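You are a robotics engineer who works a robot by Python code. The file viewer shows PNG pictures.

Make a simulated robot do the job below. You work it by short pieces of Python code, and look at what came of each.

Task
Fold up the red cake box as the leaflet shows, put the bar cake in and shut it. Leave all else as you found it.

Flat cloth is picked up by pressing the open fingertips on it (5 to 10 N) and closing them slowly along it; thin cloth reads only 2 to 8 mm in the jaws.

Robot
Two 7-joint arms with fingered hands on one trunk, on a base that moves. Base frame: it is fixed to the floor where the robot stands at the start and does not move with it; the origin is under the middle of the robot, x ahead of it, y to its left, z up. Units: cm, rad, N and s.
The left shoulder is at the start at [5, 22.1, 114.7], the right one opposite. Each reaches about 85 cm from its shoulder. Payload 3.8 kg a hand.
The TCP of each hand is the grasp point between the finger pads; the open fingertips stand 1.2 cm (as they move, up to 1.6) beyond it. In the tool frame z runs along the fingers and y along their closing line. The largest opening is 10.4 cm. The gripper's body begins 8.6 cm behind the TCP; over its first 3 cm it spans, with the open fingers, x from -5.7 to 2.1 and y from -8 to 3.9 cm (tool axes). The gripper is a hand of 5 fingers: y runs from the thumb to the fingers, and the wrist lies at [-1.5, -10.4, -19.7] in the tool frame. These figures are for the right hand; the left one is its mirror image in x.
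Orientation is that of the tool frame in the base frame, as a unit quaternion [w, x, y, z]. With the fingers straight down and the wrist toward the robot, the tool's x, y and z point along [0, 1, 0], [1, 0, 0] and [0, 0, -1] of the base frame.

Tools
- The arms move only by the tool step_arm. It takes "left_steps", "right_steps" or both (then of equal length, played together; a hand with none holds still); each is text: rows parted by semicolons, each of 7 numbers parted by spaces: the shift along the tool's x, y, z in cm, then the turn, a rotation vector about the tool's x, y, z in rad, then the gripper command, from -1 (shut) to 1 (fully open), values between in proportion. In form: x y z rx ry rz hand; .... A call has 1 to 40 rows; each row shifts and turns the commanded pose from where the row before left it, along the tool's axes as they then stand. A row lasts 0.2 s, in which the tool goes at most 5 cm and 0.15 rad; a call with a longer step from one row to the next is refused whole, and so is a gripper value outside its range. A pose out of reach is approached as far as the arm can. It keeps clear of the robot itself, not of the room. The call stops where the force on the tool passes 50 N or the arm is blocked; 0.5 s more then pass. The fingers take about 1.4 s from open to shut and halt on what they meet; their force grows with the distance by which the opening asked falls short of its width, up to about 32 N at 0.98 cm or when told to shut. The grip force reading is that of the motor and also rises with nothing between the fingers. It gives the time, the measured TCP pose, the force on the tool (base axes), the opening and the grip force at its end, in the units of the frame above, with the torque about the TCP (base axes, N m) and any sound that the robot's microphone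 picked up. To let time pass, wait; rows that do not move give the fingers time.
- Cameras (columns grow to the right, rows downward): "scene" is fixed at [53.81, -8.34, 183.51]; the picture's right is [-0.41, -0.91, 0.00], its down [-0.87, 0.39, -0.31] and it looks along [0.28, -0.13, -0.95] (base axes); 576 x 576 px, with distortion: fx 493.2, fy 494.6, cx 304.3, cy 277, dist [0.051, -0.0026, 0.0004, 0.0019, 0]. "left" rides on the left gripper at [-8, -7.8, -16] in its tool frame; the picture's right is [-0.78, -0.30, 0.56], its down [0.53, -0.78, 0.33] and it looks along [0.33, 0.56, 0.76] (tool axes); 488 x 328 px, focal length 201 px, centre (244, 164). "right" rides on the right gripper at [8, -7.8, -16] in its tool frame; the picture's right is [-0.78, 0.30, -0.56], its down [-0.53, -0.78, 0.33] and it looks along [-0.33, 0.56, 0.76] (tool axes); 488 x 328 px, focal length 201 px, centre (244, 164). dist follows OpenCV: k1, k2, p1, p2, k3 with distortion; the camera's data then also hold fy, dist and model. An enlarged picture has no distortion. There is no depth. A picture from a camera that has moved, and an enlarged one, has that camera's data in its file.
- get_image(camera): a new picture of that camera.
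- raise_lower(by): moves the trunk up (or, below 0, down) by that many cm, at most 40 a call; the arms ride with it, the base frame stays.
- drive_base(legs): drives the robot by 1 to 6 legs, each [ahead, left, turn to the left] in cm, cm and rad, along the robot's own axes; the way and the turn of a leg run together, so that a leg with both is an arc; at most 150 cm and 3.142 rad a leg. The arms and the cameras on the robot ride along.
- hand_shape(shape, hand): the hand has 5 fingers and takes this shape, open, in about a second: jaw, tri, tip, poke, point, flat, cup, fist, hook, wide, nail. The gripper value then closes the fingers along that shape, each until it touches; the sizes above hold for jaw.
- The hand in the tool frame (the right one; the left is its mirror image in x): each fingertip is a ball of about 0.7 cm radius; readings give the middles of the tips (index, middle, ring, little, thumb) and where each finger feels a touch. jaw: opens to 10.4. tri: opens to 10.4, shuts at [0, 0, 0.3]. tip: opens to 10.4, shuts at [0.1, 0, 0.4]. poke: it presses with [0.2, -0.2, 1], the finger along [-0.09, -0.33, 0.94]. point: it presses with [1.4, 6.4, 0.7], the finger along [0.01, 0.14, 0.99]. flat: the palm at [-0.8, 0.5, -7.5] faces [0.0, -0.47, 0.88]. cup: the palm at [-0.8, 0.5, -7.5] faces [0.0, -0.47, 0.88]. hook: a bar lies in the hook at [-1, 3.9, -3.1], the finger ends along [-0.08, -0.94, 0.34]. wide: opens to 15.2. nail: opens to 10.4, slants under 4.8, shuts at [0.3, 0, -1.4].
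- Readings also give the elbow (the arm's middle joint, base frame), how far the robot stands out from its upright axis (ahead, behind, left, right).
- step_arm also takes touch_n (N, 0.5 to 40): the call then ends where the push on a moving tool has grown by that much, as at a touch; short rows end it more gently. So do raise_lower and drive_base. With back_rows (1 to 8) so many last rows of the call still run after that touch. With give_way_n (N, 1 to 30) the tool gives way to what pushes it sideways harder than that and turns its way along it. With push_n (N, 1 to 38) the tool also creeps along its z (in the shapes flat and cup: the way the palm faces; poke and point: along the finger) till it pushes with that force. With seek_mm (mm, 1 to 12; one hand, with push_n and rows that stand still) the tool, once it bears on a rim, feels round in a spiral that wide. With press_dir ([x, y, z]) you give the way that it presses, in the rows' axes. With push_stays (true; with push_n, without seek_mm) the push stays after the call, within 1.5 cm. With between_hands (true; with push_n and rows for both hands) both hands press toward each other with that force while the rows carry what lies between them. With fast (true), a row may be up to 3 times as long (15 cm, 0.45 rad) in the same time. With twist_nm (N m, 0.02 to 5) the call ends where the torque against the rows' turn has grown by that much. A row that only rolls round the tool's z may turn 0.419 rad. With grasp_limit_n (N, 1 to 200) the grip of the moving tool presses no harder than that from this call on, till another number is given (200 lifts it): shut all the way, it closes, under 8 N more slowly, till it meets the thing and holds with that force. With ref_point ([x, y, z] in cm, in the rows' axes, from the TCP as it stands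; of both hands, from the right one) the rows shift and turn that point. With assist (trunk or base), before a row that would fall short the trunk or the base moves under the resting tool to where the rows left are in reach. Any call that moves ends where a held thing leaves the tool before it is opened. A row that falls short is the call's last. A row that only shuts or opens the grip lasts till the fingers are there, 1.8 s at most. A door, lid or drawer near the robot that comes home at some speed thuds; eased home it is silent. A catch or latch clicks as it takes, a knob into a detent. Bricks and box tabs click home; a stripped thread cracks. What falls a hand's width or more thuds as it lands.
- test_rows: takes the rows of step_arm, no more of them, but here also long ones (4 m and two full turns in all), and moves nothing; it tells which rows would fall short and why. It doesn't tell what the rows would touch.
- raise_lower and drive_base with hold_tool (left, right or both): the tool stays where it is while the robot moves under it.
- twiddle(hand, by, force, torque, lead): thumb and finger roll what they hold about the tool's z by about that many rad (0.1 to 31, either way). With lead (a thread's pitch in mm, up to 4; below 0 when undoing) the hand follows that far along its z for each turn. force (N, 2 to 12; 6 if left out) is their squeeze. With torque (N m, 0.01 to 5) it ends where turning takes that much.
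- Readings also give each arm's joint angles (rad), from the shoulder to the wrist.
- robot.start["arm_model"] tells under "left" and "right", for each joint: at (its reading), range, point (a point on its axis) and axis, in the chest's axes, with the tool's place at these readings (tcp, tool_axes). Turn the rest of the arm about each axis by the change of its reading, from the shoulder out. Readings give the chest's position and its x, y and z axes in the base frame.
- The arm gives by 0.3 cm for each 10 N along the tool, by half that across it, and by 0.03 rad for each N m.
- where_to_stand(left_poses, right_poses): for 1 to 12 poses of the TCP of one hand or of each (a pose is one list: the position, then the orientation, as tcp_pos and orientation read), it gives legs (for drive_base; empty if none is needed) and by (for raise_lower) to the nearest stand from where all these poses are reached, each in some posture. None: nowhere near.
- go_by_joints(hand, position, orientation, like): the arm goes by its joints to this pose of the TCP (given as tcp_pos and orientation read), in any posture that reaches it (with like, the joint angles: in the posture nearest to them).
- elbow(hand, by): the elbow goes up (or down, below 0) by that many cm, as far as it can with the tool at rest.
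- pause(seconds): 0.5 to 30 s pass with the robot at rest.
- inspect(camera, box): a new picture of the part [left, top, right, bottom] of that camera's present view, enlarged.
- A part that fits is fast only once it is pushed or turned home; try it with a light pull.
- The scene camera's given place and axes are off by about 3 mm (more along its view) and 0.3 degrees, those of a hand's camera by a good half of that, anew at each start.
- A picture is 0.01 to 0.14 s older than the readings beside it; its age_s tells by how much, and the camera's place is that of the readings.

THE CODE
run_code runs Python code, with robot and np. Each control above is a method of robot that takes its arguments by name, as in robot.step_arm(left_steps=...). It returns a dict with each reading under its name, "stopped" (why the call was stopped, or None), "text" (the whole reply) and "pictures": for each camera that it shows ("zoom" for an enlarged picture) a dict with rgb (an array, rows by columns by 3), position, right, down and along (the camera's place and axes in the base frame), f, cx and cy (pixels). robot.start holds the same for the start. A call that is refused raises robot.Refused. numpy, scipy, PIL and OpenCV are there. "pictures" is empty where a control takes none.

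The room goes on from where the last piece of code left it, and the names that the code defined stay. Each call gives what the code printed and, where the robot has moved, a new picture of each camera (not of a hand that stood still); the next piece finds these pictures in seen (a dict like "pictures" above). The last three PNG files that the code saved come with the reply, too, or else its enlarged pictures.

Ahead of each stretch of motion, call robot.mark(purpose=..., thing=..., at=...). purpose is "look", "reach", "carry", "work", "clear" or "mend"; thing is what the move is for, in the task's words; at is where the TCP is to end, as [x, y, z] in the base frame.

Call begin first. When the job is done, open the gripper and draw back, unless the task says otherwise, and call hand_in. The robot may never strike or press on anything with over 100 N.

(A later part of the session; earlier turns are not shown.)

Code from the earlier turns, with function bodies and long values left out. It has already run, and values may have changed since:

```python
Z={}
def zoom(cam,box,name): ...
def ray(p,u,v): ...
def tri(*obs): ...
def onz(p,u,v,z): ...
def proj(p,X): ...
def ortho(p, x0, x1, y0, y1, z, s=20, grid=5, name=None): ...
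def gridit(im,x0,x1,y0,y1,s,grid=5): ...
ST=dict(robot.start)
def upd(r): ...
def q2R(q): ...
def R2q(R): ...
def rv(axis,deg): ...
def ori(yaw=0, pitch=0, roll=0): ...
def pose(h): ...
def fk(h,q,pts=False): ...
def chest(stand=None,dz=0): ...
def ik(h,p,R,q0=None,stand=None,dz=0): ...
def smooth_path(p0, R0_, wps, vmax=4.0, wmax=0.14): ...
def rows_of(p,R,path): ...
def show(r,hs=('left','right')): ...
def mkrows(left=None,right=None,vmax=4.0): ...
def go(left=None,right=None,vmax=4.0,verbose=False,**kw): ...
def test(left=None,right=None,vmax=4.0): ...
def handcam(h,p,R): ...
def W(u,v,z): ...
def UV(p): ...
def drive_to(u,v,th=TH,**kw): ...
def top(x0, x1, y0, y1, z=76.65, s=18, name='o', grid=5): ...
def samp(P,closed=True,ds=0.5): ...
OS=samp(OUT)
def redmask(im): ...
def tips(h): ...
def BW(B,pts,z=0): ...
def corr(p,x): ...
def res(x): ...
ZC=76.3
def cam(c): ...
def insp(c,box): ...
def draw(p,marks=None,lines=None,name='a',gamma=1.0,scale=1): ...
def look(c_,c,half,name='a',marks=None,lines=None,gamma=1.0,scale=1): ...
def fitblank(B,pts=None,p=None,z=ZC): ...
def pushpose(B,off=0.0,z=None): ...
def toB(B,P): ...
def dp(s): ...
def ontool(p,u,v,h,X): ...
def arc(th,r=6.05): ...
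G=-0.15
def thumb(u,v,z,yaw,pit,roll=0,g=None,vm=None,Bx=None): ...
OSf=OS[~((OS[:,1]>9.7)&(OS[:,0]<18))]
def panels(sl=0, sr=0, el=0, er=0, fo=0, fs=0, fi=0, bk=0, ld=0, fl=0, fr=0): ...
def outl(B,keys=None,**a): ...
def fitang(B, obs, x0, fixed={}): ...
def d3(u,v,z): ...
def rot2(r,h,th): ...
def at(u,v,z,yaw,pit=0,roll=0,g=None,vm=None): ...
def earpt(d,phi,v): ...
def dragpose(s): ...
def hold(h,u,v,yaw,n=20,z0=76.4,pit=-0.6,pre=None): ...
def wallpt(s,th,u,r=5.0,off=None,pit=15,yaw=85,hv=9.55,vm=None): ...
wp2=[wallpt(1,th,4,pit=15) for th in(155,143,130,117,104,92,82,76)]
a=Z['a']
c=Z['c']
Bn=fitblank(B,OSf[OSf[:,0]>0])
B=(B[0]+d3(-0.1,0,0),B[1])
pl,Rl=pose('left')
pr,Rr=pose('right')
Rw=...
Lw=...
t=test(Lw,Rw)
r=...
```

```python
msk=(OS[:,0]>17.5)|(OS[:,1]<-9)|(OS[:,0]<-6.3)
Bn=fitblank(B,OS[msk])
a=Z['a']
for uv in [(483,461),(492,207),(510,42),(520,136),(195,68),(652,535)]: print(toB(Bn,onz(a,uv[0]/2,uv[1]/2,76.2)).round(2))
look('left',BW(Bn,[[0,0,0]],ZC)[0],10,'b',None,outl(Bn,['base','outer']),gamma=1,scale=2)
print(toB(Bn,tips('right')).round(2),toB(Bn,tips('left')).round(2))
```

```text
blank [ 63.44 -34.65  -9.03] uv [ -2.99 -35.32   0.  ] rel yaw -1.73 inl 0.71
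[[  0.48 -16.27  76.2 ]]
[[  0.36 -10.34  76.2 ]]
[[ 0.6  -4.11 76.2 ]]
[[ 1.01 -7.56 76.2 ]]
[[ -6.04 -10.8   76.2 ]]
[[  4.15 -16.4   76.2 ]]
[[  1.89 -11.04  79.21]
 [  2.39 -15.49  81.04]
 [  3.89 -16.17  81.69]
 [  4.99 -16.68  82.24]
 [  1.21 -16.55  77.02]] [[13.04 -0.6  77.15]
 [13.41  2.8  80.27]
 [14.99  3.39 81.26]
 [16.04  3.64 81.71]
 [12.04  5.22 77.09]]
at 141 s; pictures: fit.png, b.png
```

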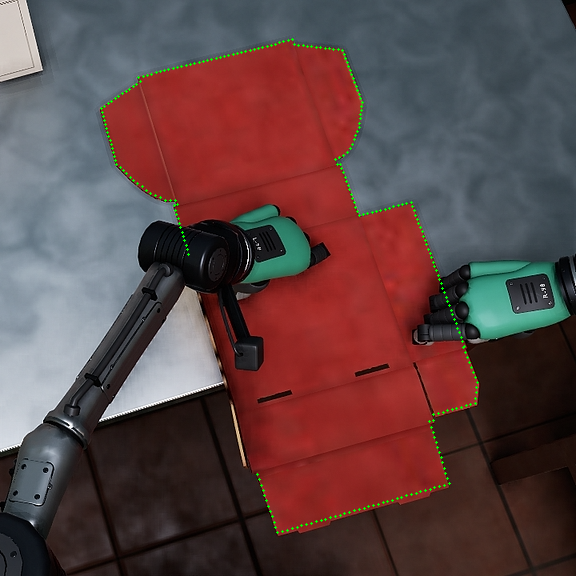

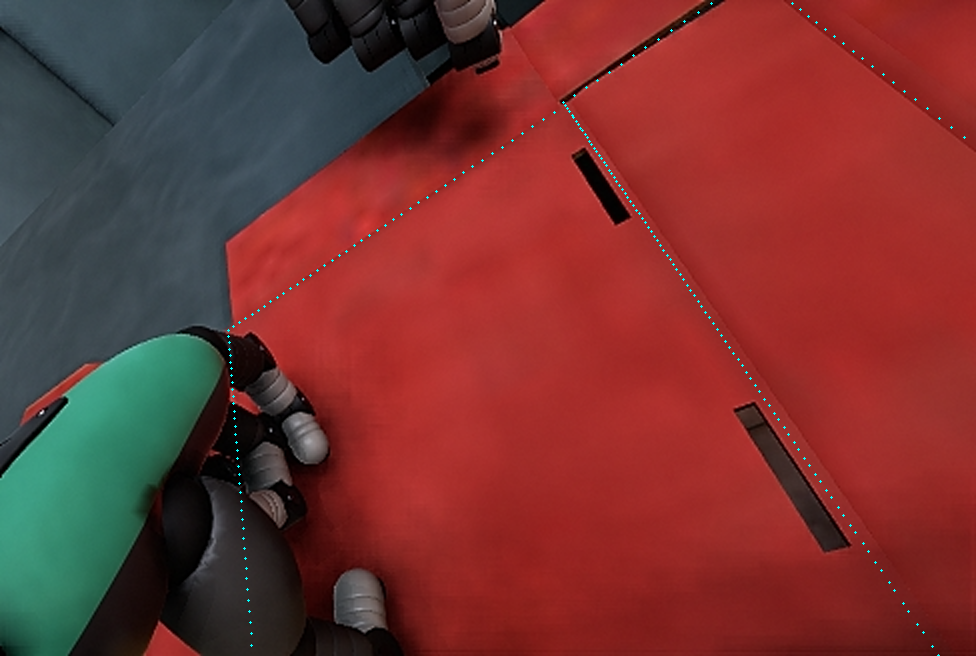

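```python
B=Bn;Qb=rv([0,0,1],B[1])
a=look('right',BW(B,[[1,-13,0]],ZC)[0],5,'a',tips('right'),outl(B,['earr','wallr','outer']),gamma=1,scale=2)
c=look('scene',BW(B,[[-1,-13,0]],ZC)[0],6,'c',tips('right'),outl(B,['earr','wallr','outer']),gamma=1,scale=1.5)
print(a['position'],handcam('right',*pose('right'))['position'],a['along'],handcam('right',*pose('right'))['along'])
```

```text
[ 51.97833468 -58.67266095  88.52266147] [ 51.76297365 -58.47551528  88.73361618] [ 0.54120288  0.67838446 -0.49695573] [ 0.53858753  0.68166772 -0.49533079]
at 141 s; pictures: a.png, c.png
```

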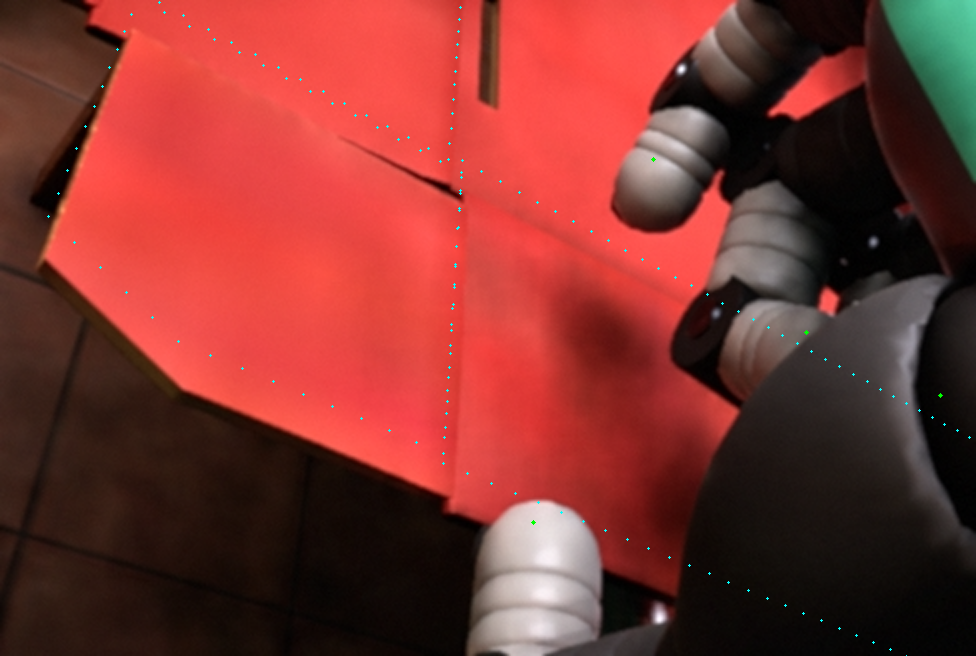

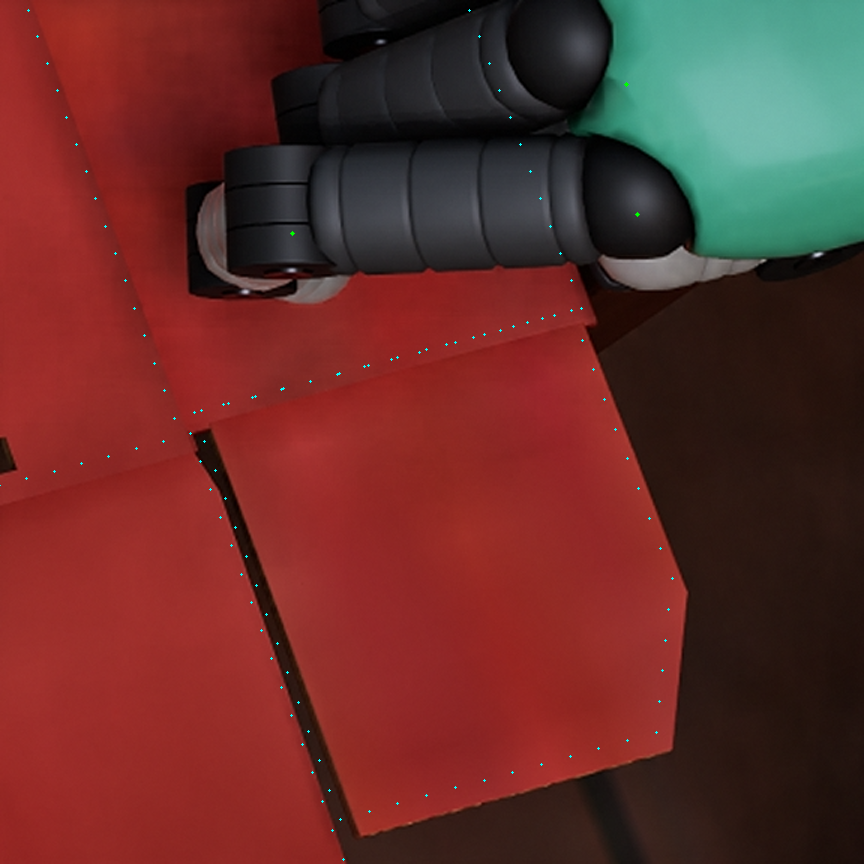

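```python
B=(B[0]+d3(-0.1,-0.15,0),B[1])
wp=[thumb(2.0,-17.0,76.5,84,23,vm=1.0),thumb(2.0,-16.8,75.1,84,23,vm=1.0),thumb(2.0,-15.9,74.95,84,23,vm=1),thumb(2.0,-14.55,75.0,84,23,vm=0.8)]
wp2=[wallpt(-1,th,u,pit=pt) for th,u,pt in[(5,2,23),(13,2,21),(23,2,19),(33,2.3,17),(45,2.8,15),(57,3.3,15),(69,3.5,15),(81,3.5,15),(93,3.5,15),(105,3.5,15),(116,3.5,15),(126,3.5,15)]]
robot.mark(purpose="reach",thing="right side wall",at=wp[-1][0].round(1).tolist())
t=test(right=wp+wp2+[wallpt(-1,146,3.5)])
if 'short' not in t['text']:
    r=go(right=wp);print(r.get('right_touch'),Qb.T@r['right_ft_force']);print(toB(B,tips('right')).round(2))
    if not r['stopped'] and np.linalg.norm(r['right_ft_force'])<3:
        robot.mark(purpose="work",thing="right side wall",at=wallpt(-1,144,3.5)[0].round(1).tolist())
        r=go(right=wp2);print(r.get('right_touch'),Qb.T@r['right_ft_force']);print(toB(B,tips('right')).round(2))
    look('right',BW(B,[[1,-7,0]],ZC+3)[0],7,'a',None,outl(B,['earr','wallr'],sr=126,er=0),gamma=1,scale=2)
```

```text
every row is in reach
right fingertips at the last pose, as now bent (base frame): [[67.2, -35.8, 81.4], [67.2, -40.0, 83.7], [68.6, -40.8, 84.4], [69.7, -41.4, 85.1], [65.8, -41.4, 79.9]]
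stopped: None t 143.1 []
  right [63.9, -46.3, 74.72] [0.028, 0.128, 0.972, 0.197] F [-0.3, 0.0, -0.1] gap 4.45 gf 0.2 elb [32.06, -59.59, 103.99]
None [-0.29627933 -0.04710155 -0.1       ]
[[  2.47  -9.15  77.15]
 [  3.03 -13.62  78.92]
 [  4.55 -14.28  79.57]
 [  5.65 -14.78  80.12]
 [  1.91 -14.63  74.87]]
stopped: None t 145.9 []
  right [66.6, -39.78, 80.52] [0.015, 0.125, 0.983, 0.131] F [-0.1, -1.8, 0.9] gap 4.38 gf 0.0 elb [33.25, -59.89, 106.0]
[None, None, None, None, [-0.27, -2.37, -0.71]] [ 0.18384955 -1.79337652  0.9       ]
[[ 4.14 -1.98 82.64]
 [ 4.79 -6.17 84.98]
 [ 6.32 -6.72 85.68]
 [ 7.44 -7.14 86.27]
 [ 3.61 -7.57 81.19]]
at 146 s; pictures: scene, right, a.png
```

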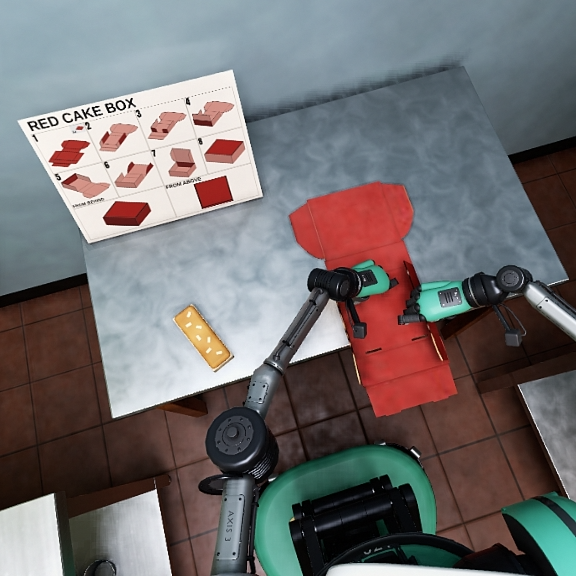

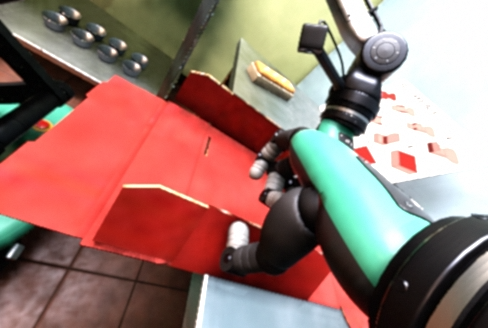

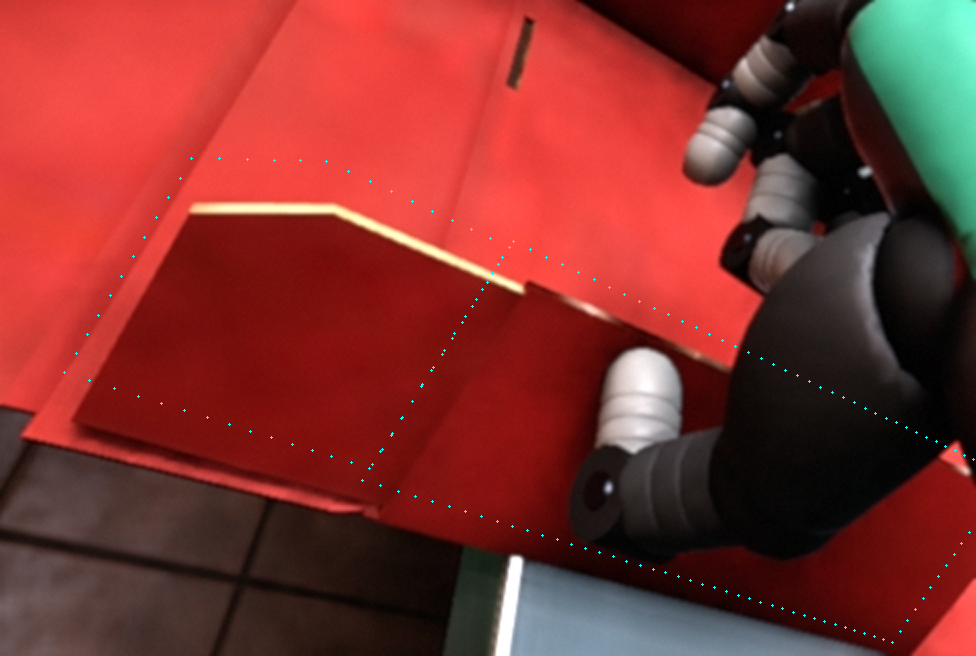

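```python
wp2=[wallpt(-1,th,3.5,pit=15,hv=9.7) for th in(131,135,139,142,145,148,151)]
r=go(right=wp2,touch_n=8);print(r.get('right_touch'),Qb.T@r['right_ft_force']);print(toB(B,tips('right')).round(2))
look('right',BW(B,[[1,-7,0]],ZC+3)[0],7,'c',None,outl(B,['earr','wallr'],sr=144,er=0),gamma=1,scale=2)
wp2=[wallpt(-1,th,u,pit=15,hv=9.7) for th,u in[(138,3.5),(127,3.5),(114,3.5),(101,3.5),(89,3.3),(80,3),(73,2.5)]]
robot.mark(purpose="clear",thing="right side wall",at=wp2[-1][0].round(1).tolist())
r=go(right=wp2);print(r.get('right_touch'))
look('right',BW(B,[[0,-9,0]],ZC+3)[0],7,'a',None,outl(B,['earr','wallr'],sr=81,er=0),gamma=1,scale=2)
Bn=fitblank(B,OS[(OS[:,0]>17.5)|(OS[:,0]<-6.3)])
```

```text
stopped: stopped in row 7 (right hand): the force on the tool changed by as much as was asked; the commanded pose now lies on the row's line, as far along as the tool got t 148.0 []
  right [66.69, -38.39, 79.89] [0.02, 0.119, 0.985, 0.126] F [0.3, -3.4, 1.4] gap 4.43 gf 0.0 elb [33.37, -59.85, 105.87]
[None, None, None, None, [-0.18, -2.49, -0.7]] [ 0.83009696 -3.31073089  1.4       ]
[[ 3.96 -0.57 81.99]
 [ 4.62 -4.73 84.37]
 [ 6.16 -5.26 85.1 ]
 [ 7.27 -5.65 85.7 ]
 [ 3.37 -6.29 80.61]]
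stopped: None t 149.8 []
  right [64.46, -43.79, 79.62] [0.012, 0.121, 0.984, 0.132] F [-0.6, -0.4, -0.5] gap 4.31 gf 0.0 elb [31.63, -60.22, 106.71]
None
blank [ 63.56 -34.89  -8.25] uv [ -2.85 -35.54   0.  ] rel yaw -0.95 inl 0.77
at 150 s; pictures: scene, right, c.png, a.png, fit.png
```

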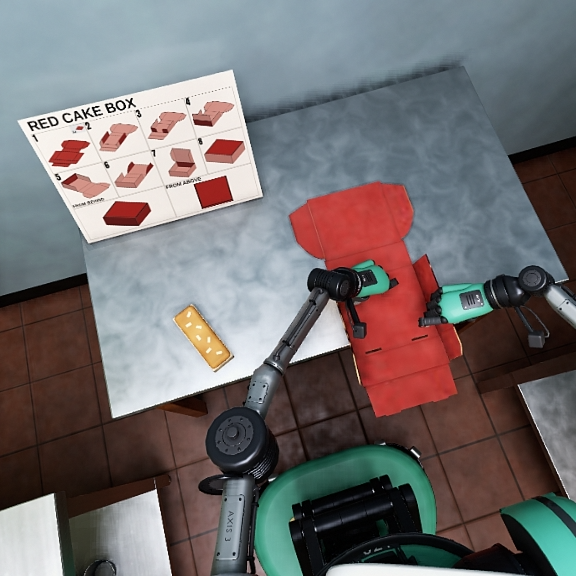

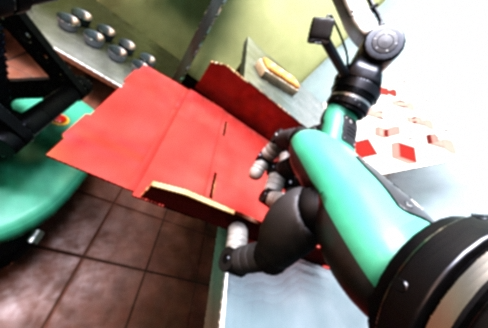

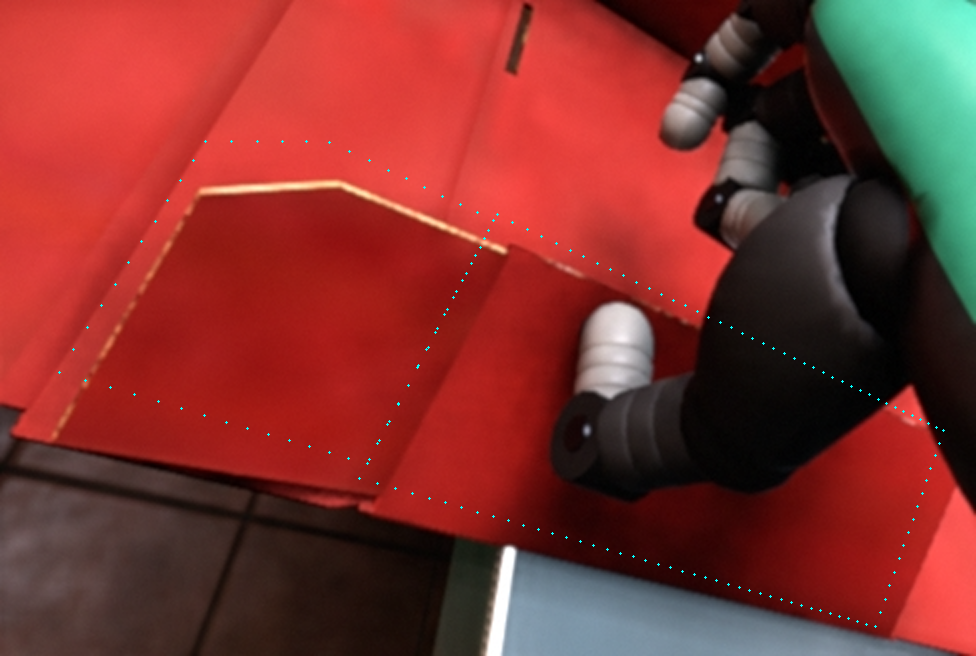

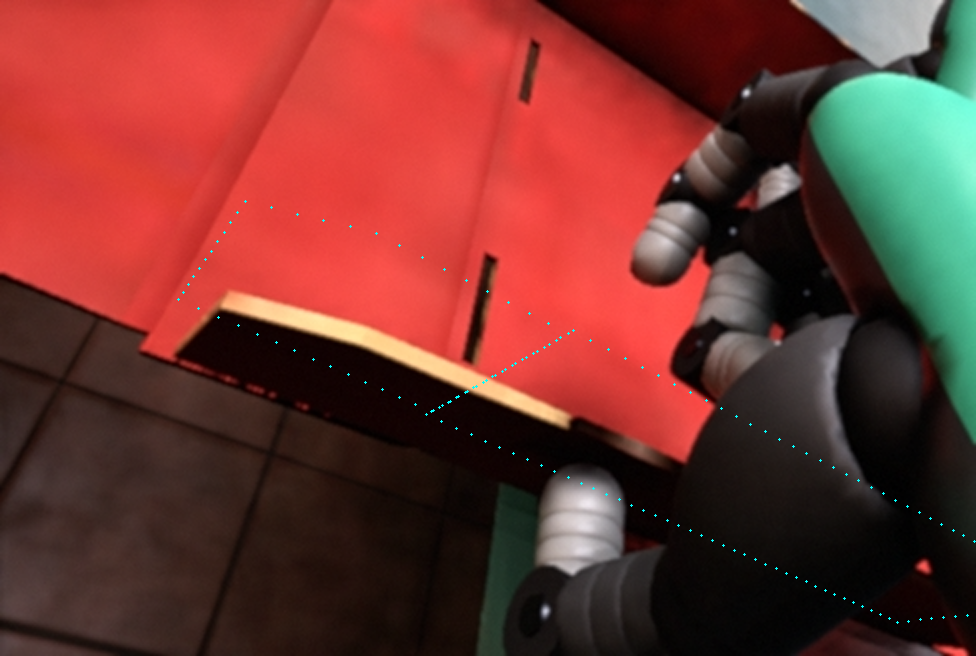

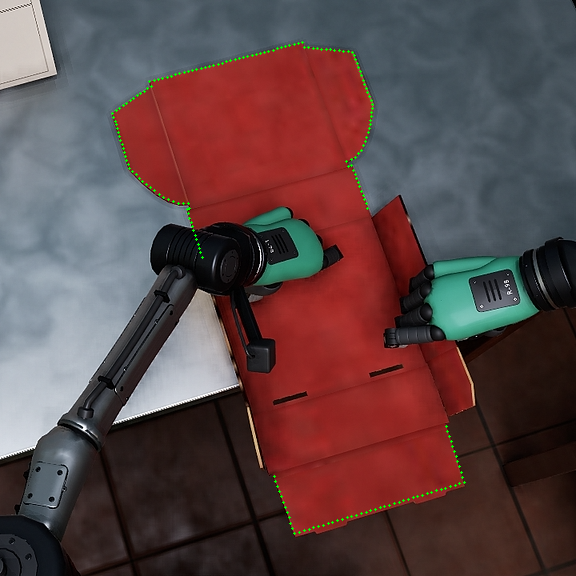

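```python
a=Z['a'];B=(Bn[0]+d3(-0.2,-0.05,0),Bn[1]);Qb=rv([0,0,1],B[1])
c=look('scene',BW(B,[[6,-10,0]],ZC+3)[0],14,'c',None,outl(B,['earr','wallr','base'],sr=78,er=0),gamma=0.8,scale=1.6)
b=look('left',BW(B,[[4,-10,0]],ZC+3)[0],12,'b',None,outl(B,['earr','wallr','base'],sr=78,er=0),gamma=0.8,scale=2)
for uv in [(141,350),(485,254),(464,362),(532,40)]: print(toB(B,onz(a,uv[0]/2,uv[1]/2,76.22)).round(2))
```

```text
[[ -5.9  -10.55  76.22]]
[[ 0.69 -4.05 76.22]]
[[ 0.77 -7.64 76.22]]
[[ 0.66  6.52 76.22]]
at 150 s; pictures: c.png, b.png
```

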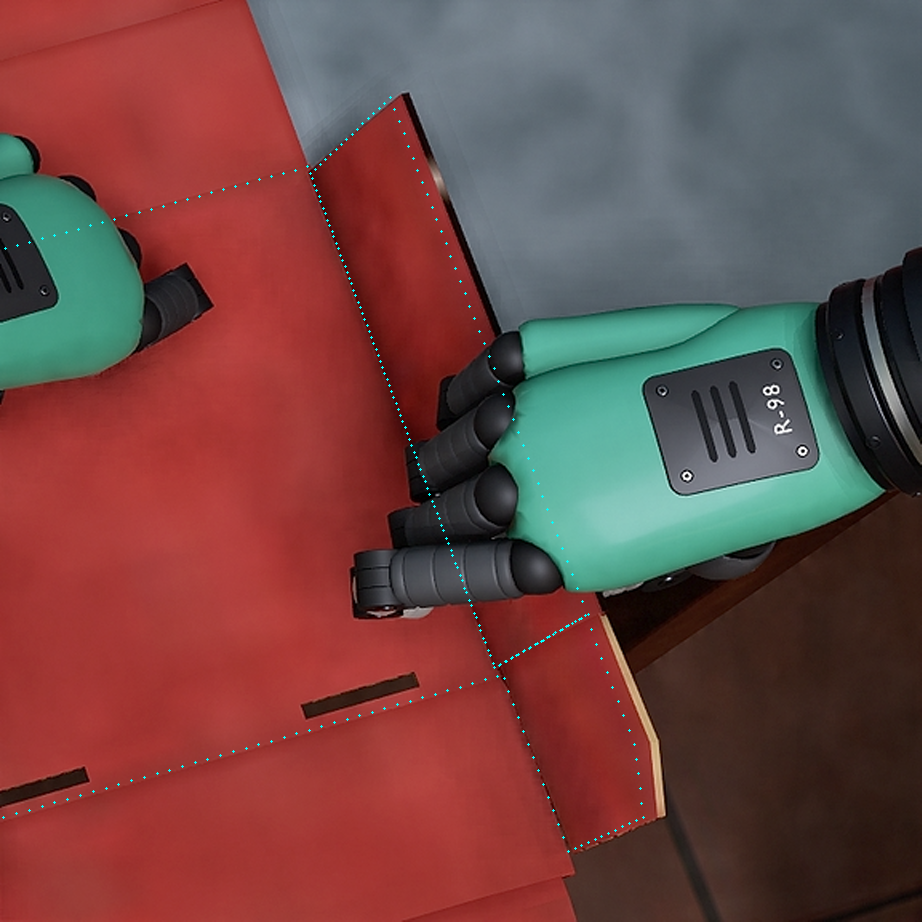

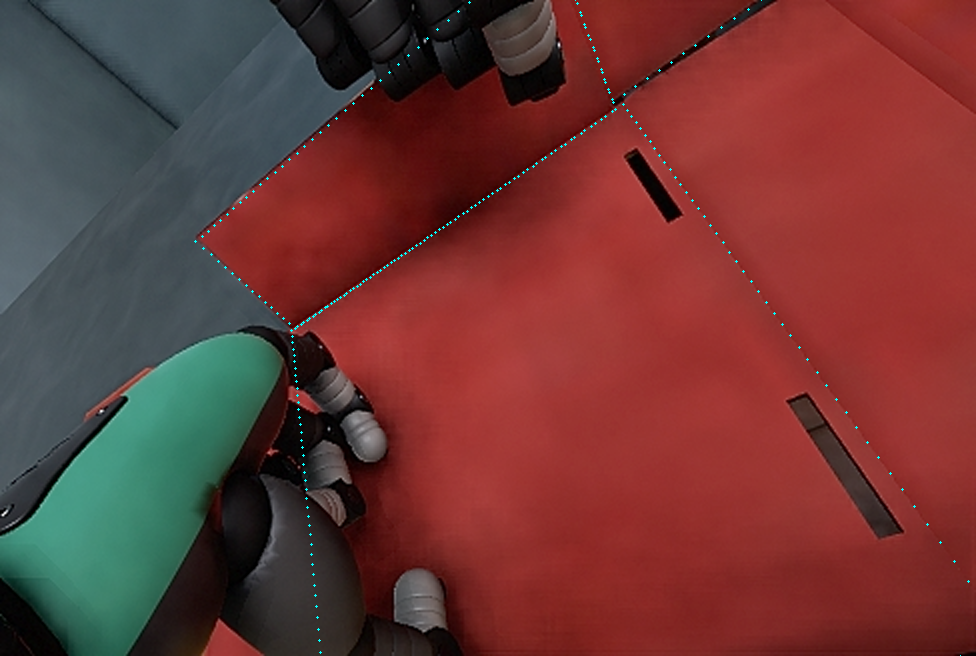

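```python
def gval(w): return float(np.clip(w/5.2-1,-1,1))
def jawthumb(u,v,z,yaw,pit,w,vm=None,roll=0):
    R=ori(B[1]+yaw,pit,roll);o=(BW(B,[[u,v,0]],z)[0]-R@np.array([0,-(w/2+0.8),0.28]),R,gval(w))
    return o+(vm,) if vm else o
def earthumb(s,phi,thw,yaw,pit,w,r=3.8,d=4.0,off=0.95,vm=None):
    f,t=np.radians(phi),np.radians(thw)
    H=np.array([0.27,s*(9.55+r*np.cos(t)),76.15+r*np.sin(t)]);wn=np.array([0,-s*np.sin(t),np.cos(t)])
    e=np.cos(f)*np.array([-1,0,0])+np.sin(f)*wn;n=np.sin(f)*np.array([1,0,0])+np.cos(f)*wn
    c=H+d*e-off*n
    return jawthumb(*c,-s*yaw,pit,w,vm)
def earpath(s,thw):
    A=[earthumb(s,*a) for a in [(-5,thw,78,22,6.5),(8,thw,72,22,6.5),(22,thw,62,22,6.5),(36,thw,48,22,6.5),(50,thw,32,22,6.5),(63,thw,14,22,6.5),(75,thw,-5,22,6.5),(85,thw,-24,22,6.5),(92,thw,-42,22,6.8),(96,thw,-58,20,7.0),(98,thw,-60,-3,7.0)]]
    C=[earthumb(s,*a) for a in [(106,thw+2,-60,-3,6.2),(115,thw+4,-60,-3,5.4),(123,82,-60,-3,4.7),(130,84,-60,-3,4.1),(137,85,-60,-3,3.7)]]
    return A,C
A_,C_=earpath(-1,74)
for w in A_+C_:
    f=np.array([[0.6,(w[2]+1)*2.6+0.7,0.4],[-2.8,(w[2]+1)*2.6+0.7,0],[0,-(w[2]+1)*2.6-0.8,0.28]])
    print(toB(B,w[0]+(w[1]@f.T).T).round(1).tolist())
pr,Rr=pose('right')
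upw=(pr+d3(-3,-1.5,4.0),Rr,G,2.0)
test(right=[upw,(A_[0][0]+[0,0,3],A_[0][1],A_[0][2])]+A_[:9]);test(right=[upw]+[A_[4],A_[-1],C_[-1]])
```

```text
[[-2.7, -4.4, 82.3], [0.6, -5.3, 82.7], [-3.6, -11.8, 79.4]]
[[-2.1, -3.7, 82.6], [1.1, -4.9, 83.0], [-3.8, -11.0, 79.7]]
[[-0.8, -3.1, 82.9], [2.1, -4.9, 83.2], [-3.8, -10.0, 80.0]]
[[1.0, -3.1, 83.1], [3.4, -5.5, 83.5], [-3.5, -9.1, 80.2]]
[[3.0, -3.8, 83.4], [4.7, -6.7, 83.7], [-3.0, -8.2, 80.5]]
[[4.7, -5.2, 83.6], [5.4, -8.5, 83.9], [-2.4, -7.6, 80.7]]
[[5.8, -7.2, 83.7], [5.4, -10.5, 84.1], [-1.7, -7.1, 80.8]]
[[6.0, -9.3, 83.8], [4.5, -12.4, 84.1], [-1.0, -6.8, 80.9]]
[[5.6, -11.5, 83.9], [3.2, -13.9, 84.3], [-0.5, -6.7, 80.9]]
[[4.5, -13.2, 83.7], [1.6, -14.9, 84.1], [-0.3, -6.7, 80.9]]
[[4.6, -13.7, 80.4], [1.7, -15.4, 80.8], [-0.1, -6.7, 80.9]]
[[4.8, -12.8, 80.3], [1.9, -14.6, 80.7], [0.5, -6.5, 80.8]]
[[5.1, -12.1, 80.2], [2.1, -13.8, 80.6], [1.1, -6.4, 80.7]]
[[5.3, -11.3, 80.0], [2.3, -13.0, 80.4], [1.7, -6.2, 80.5]]
[[5.4, -10.8, 79.9], [2.5, -12.5, 80.3], [2.1, -6.3, 80.3]]
[[5.7, -10.7, 79.8], [2.7, -12.4, 80.2], [2.5, -6.5, 80.2]]
every row is in reach
right fingertips at the last pose, as now bent (base frame): [[65.8, -46.1, 85.1], [62.2, -43.4, 87.0], [60.6, -44.0, 87.6], [59.6, -44.4, 88.2], [62.2, -41.8, 83.1]]
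right hand would fall short: row 15, 16, 17, 18, 19, 20, 21, 22, 23 (row 15: joint 2, 5 at its end (1 is at the shoulder); short by 0.2 cm and 0.07 rad; another posture of the arm reaches the last pose; with assist the robot looks for a place from which the rows are in reach)
right fingertips at the last pose, as now bent (base frame): [[67.2, -46.9, 81.6], [65.1, -44.4, 85.1], [63.5, -44.7, 85.9], [62.5, -45.1, 86.6], [65.0, -41.4, 82.1]]
at 150 s; pictures: scene
```

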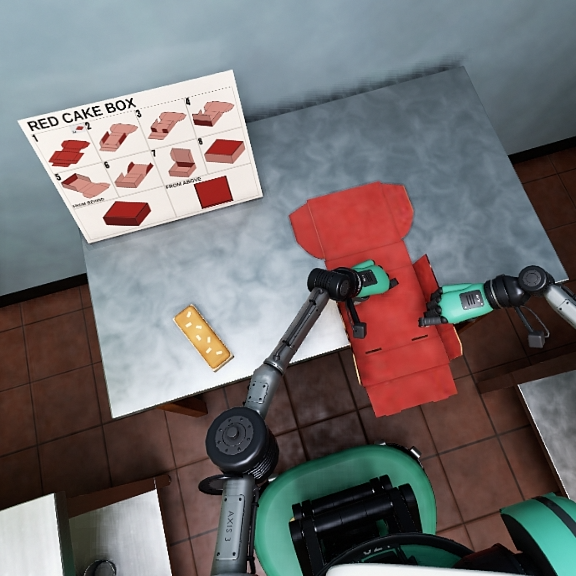

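```python
print(ST['right_joint angles'],ST['left_joint angles'])
q=np.array(ST['right_joint angles'])
for w in [upw]+A_+C_[-1:]:
    q,e,el,mg=ik('right',w[0],w[1],q);print(q.round(2),e,UV(el).round(0),mg)
test(right=[upw]+A_);
```

```text
[0.812, 1.251, -1.021, 1.55, 2.3, -1.089, -1.604] [1.297, -0.157, -1.477, 0.644, 1.672, -0.84, -0.84]
[ 0.16  1.12 -0.13  1.71  2.01 -1.33 -1.41] 0.0 [-37. -64. 102.] 0.68
[-0.1   0.92  0.14  1.79  1.93 -1.3  -1.41] 0.0 [-41. -62.  97.] 0.7
[-0.17  0.85  0.21  1.87  1.84 -1.24 -1.3 ] 0.0 [-43. -60.  96.] 0.64
[-0.24  0.74  0.29  1.98  1.69 -1.16 -1.15] 0.0 [-45. -58.  94.] 0.53
[-0.3   0.59  0.34  2.11  1.45 -1.04 -0.92] 0.0 [-47. -55.  92.] 0.4
[-0.35  0.47  0.33  2.24  1.12 -0.92 -0.62] 0.0 [-50. -52.  91.] 0.28
[-0.38  0.41  0.24  2.34  0.62 -0.82 -0.14] 0.0 [-51. -50.  91.] 0.18
[-0.35  0.48  0.06  2.39  0.01 -0.9   0.52] 0.0 [-50. -52.  91.] 0.13
[-0.23  0.42 -0.12  2.37 -0.39 -1.18  0.86] 0.0 [-47. -49.  89.] 0.15
[-0.11  0.22 -0.2   2.28 -0.7  -1.4   0.95] 0.0 [-45. -44.  87.] 0.23
[-0.    0.06 -0.21  2.18 -0.89 -1.58  1.02] 0.0 [-41. -39.  86.] 0.33
[ 0.16  0.02  0.01  2.12 -0.5  -1.8   0.86] 0.0 [-36. -39.  86.] 0.21
[ 0.21  0.02 -0.04  2.04 -0.51 -1.79  0.91] 0.0 [-34. -39.  86.] 0.21
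every row is in reach
right fingertips at the last pose, as now bent (base frame): [[65.1, -48.3, 82.2], [63.0, -45.8, 85.7], [61.4, -46.1, 86.5], [60.4, -46.5, 87.2], [62.9, -42.8, 82.7]]
at 150 s; pictures: scene
```

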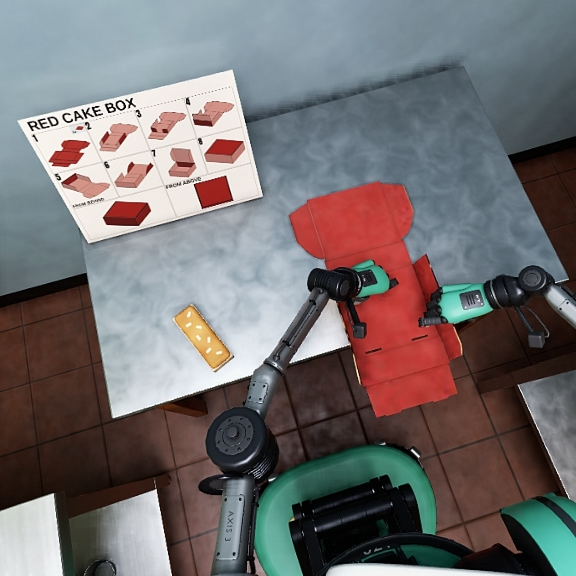

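```python
robot.mark(purpose="reach",thing="right ear",at=A_[0][0].round(1).tolist())
r=go(right=[(pr+d3(-1,-1,1.5),Rr,G,1.5),(pr+d3(-4.5,-0.5,4.0),ori(B[1]+80,20),G,2.0)])
r=upd(robot.hand_shape(shape='jaw',hand='right'))
w0=A_[0];pre=[(w0[0]+d3(0,-1.6,2.2),w0[1],0.6,1.0),(w0[0]+d3(0,-1.0,0.2),w0[1],w0[2],1.0),w0]
t=test(right=pre+A_[1:]+C_)
r=go(right=pre);print(toB(B,tips('right')).round(1),r['right_fingertips'],r['right_joint angles'])
look('right',BW(B,[[0,-9,0]],ZC+4)[0],7,'a',tips('right'),outl(B,['earr','wallr'],sr=74,er=0),gamma=1,scale=2)
look('left',pose('right')[0],9,'b',tips('right'),None,gamma=0.7,scale=2)
```

```text
stopped: None t 151.2 []
  right [60.05, -43.59, 83.6] [0.026, 0.154, 0.972, 0.173] F [0.2, 0.4, 0.4] gap 4.31 gf 0.0 elb [26.35, -61.84, 112.19]
every row is in reach
right fingertips at the last pose, as now bent (base frame): [[68.5, -49.1, 79.7], [67.0, -50.0, 79.7], [65.3, -50.2, 80.0], [63.9, -51.0, 81.8], [63.7, -38.8, 80.5]]
stopped: None t 153.9 []
  right [59.22, -42.97, 81.18] [0.035, 0.174, 0.966, 0.186] F [-0.7, -0.2, -0.3] gap 5.8 gf 0.0 elb [26.34, -61.66, 111.87]
[[ -2.7  -4.6  82.2]
 [ -1.2  -5.5  82.3]
 [  0.6  -5.5  82.7]
 [  1.9  -6.1  84. ]
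 [ -3.5 -10.9  80. ]] [[0.57, 4.07, 0.5], [-1.08, 3.52, 0.21], [-2.8, 4.07, 0.0], [-4.2, 4.25, -1.3], [0.07, -2.64, 0.25]] [0.627, 1.51, -1.019, 1.792, 2.635, -0.883, -1.805]
at 154 s; pictures: scene, right, a.png, b.png
```

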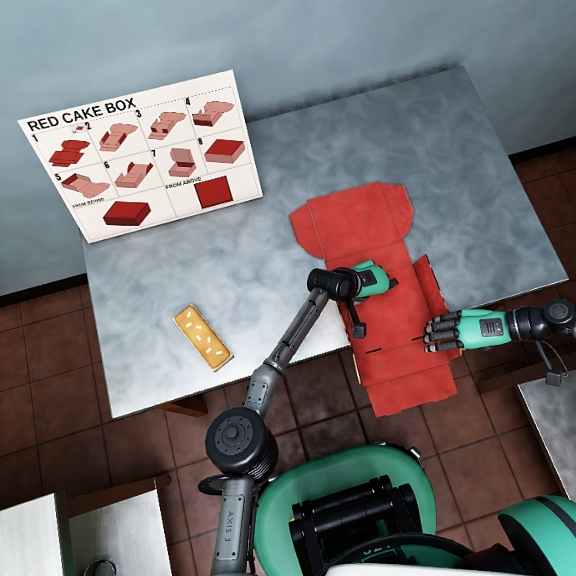

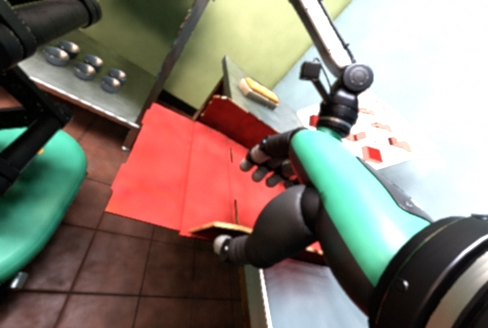

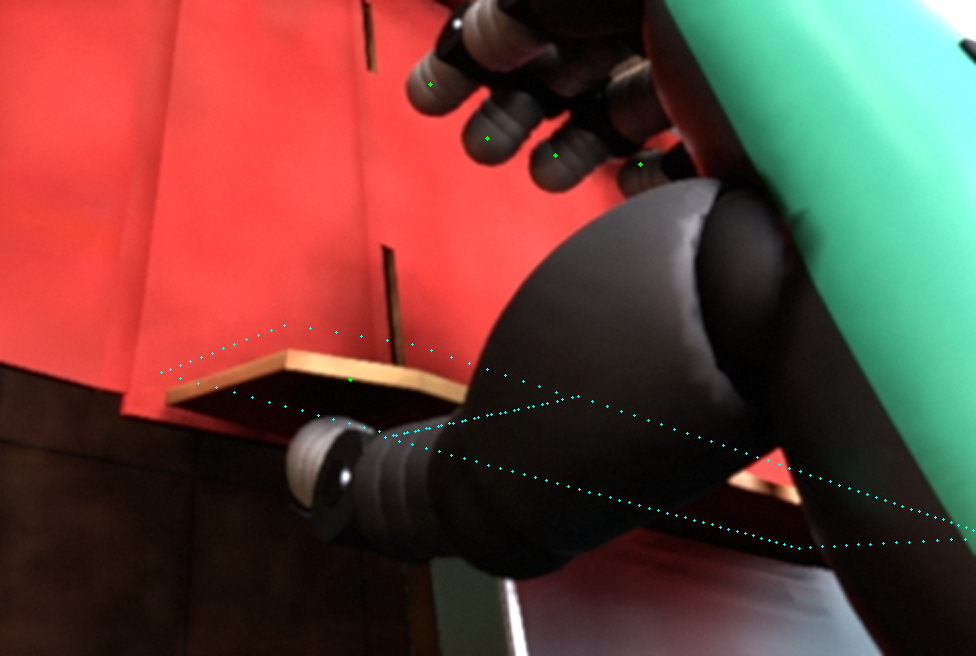

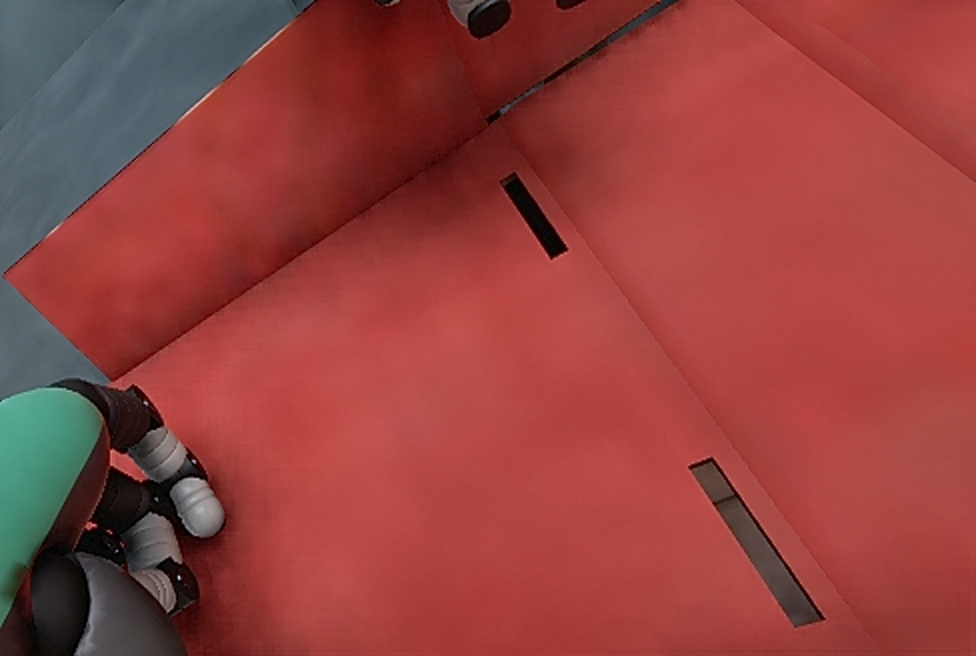

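```python
robot.mark(purpose="work",thing="right ear",at=C_[-1][0].round(1).tolist())
r=go(right=A_[1:]);print(r.get('right_touch'),toB(B,tips('right')).round(1),r['right_fingertips'],r['right_joint angles'])
look('right',BW(B,[[2,-8,0]],ZC+4)[0],7,'a',None,outl(B,['earr','wallr'],sr=74,er=98),gamma=1,scale=2)
look('left',BW(B,[[2,-8,0]],ZC+4)[0],9,'b',None,outl(B,['earr','wallr'],sr=74,er=98),gamma=0.7,scale=2)
```

```text
stopped: None t 161.4 []
  right [63.84, -45.22, 80.89] [-0.03, 0.981, 0.192, -0.004] F [-0.9, 0.1, 0.0] gap 6.93 gf 0.0 elb [29.79, -39.2, 86.51]
[None, None, None, None, [0.56, -3.75, 0.23]] [[  4.5 -13.3  80.2]
 [  3.1 -14.3  80.4]
 [  1.7 -15.2  80.7]
 [  0.5 -16.   81.9]
 [ -0.2  -6.6  80.9]] [[0.61, 4.02, 0.47], [-1.11, 4.17, 0.28], [-2.77, 4.21, -0.04], [-4.2, 4.25, -1.3], [-0.02, -4.16, 0.26]] [0.175, 0.213, -0.08, 2.124, -0.33, -1.873, 1.014]
at 162 s; pictures: scene, right, a.png, b.png
```

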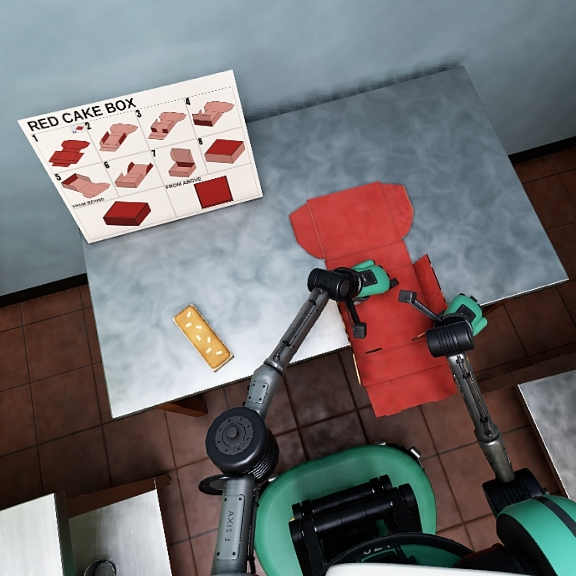

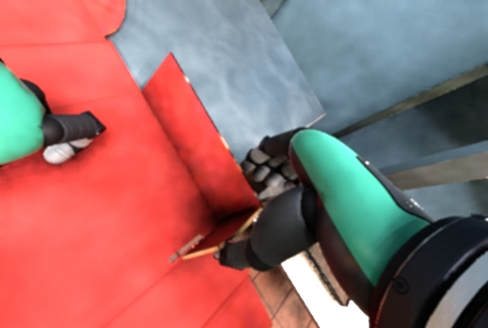

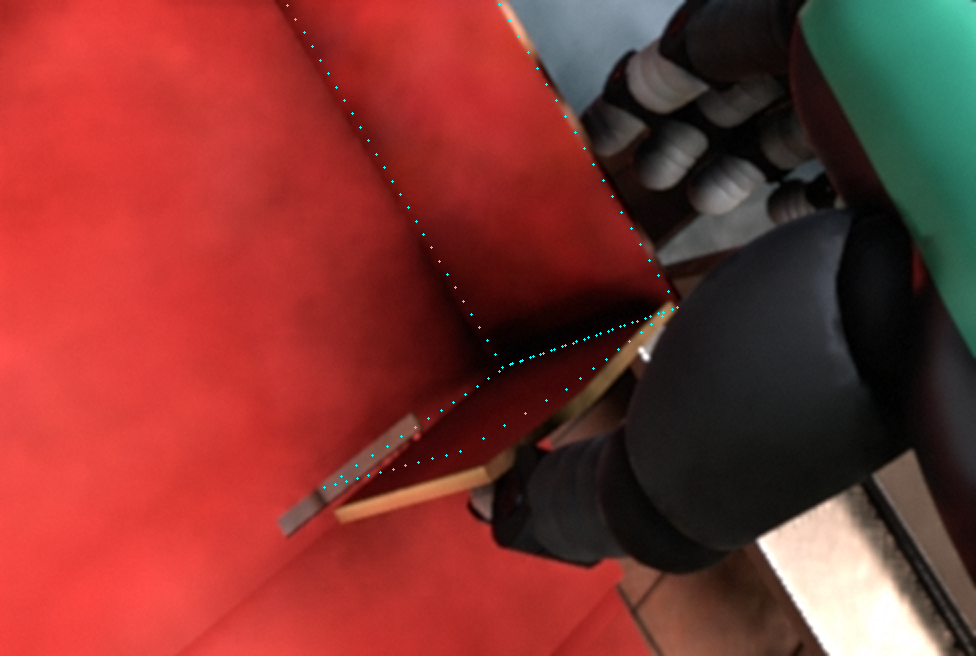

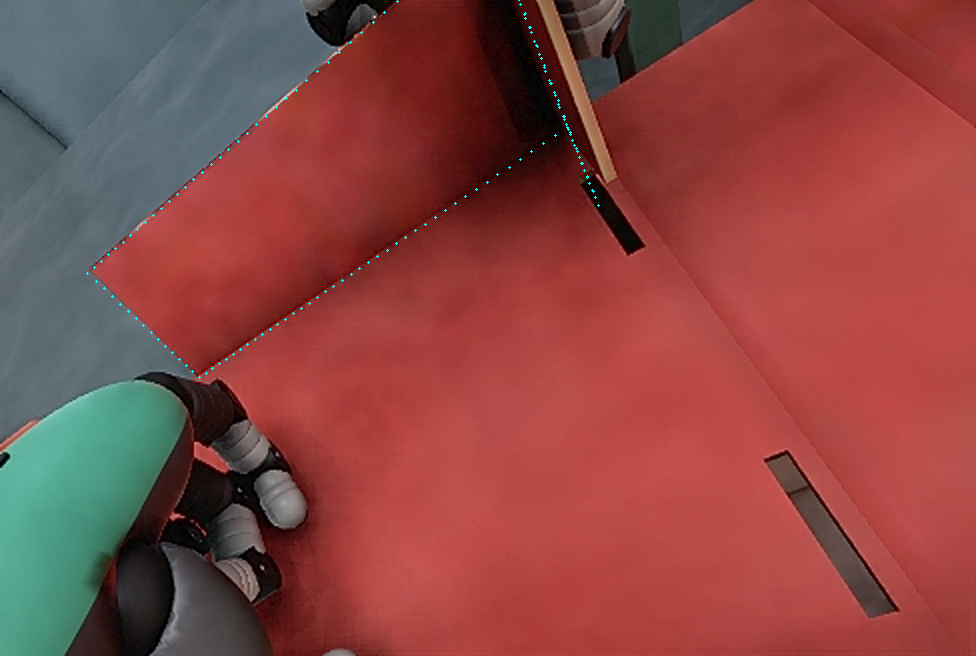

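```python
C2=C_+[earthumb(-1,143,86,-60,-3,3.3)]
r=go(right=[w+(0.6,) for w in C2]+[C2[-1]]*2,grasp_limit_n=9);print(r.get('right_touch'),toB(B,tips('right')).round(1),r['right_fingertips'])
look('right',BW(B,[[2,-8,0]],ZC+4)[0],7,'c',None,outl(B,['earr','wallr'],sr=85,er=138),gamma=1,scale=2)
look('left',BW(B,[[2,-8,0]],ZC+4)[0],9,'b',None,outl(B,['earr','wallr'],sr=85,er=138),gamma=0.7,scale=2)
```

```text
stopped: None t 164.0 []
  right [66.23, -44.47, 80.48] [-0.023, 0.982, 0.187, -0.006] F [-0.6, 0.1, 0.6] gap 2.96 gf 0.9 elb [31.98, -38.25, 86.51]
[[0.92, 1.78, 0.44], None, None, None, [-0.14, -1.1, 0.2]] [[  5.9 -10.8  80. ]
 [  4.3 -11.4  80.1]
 [  2.8 -12.   80.4]
 [  1.5 -13.   81.6]
 [  3.1  -7.5  80.3]] [[0.58, 2.32, 0.37], [-1.08, 2.13, 0.25], [-2.73, 1.82, 0.04], [-4.34, 1.97, -1.17], [-0.2, -1.9, 0.25]]
at 164 s; pictures: scene, right, c.png, b.png
```

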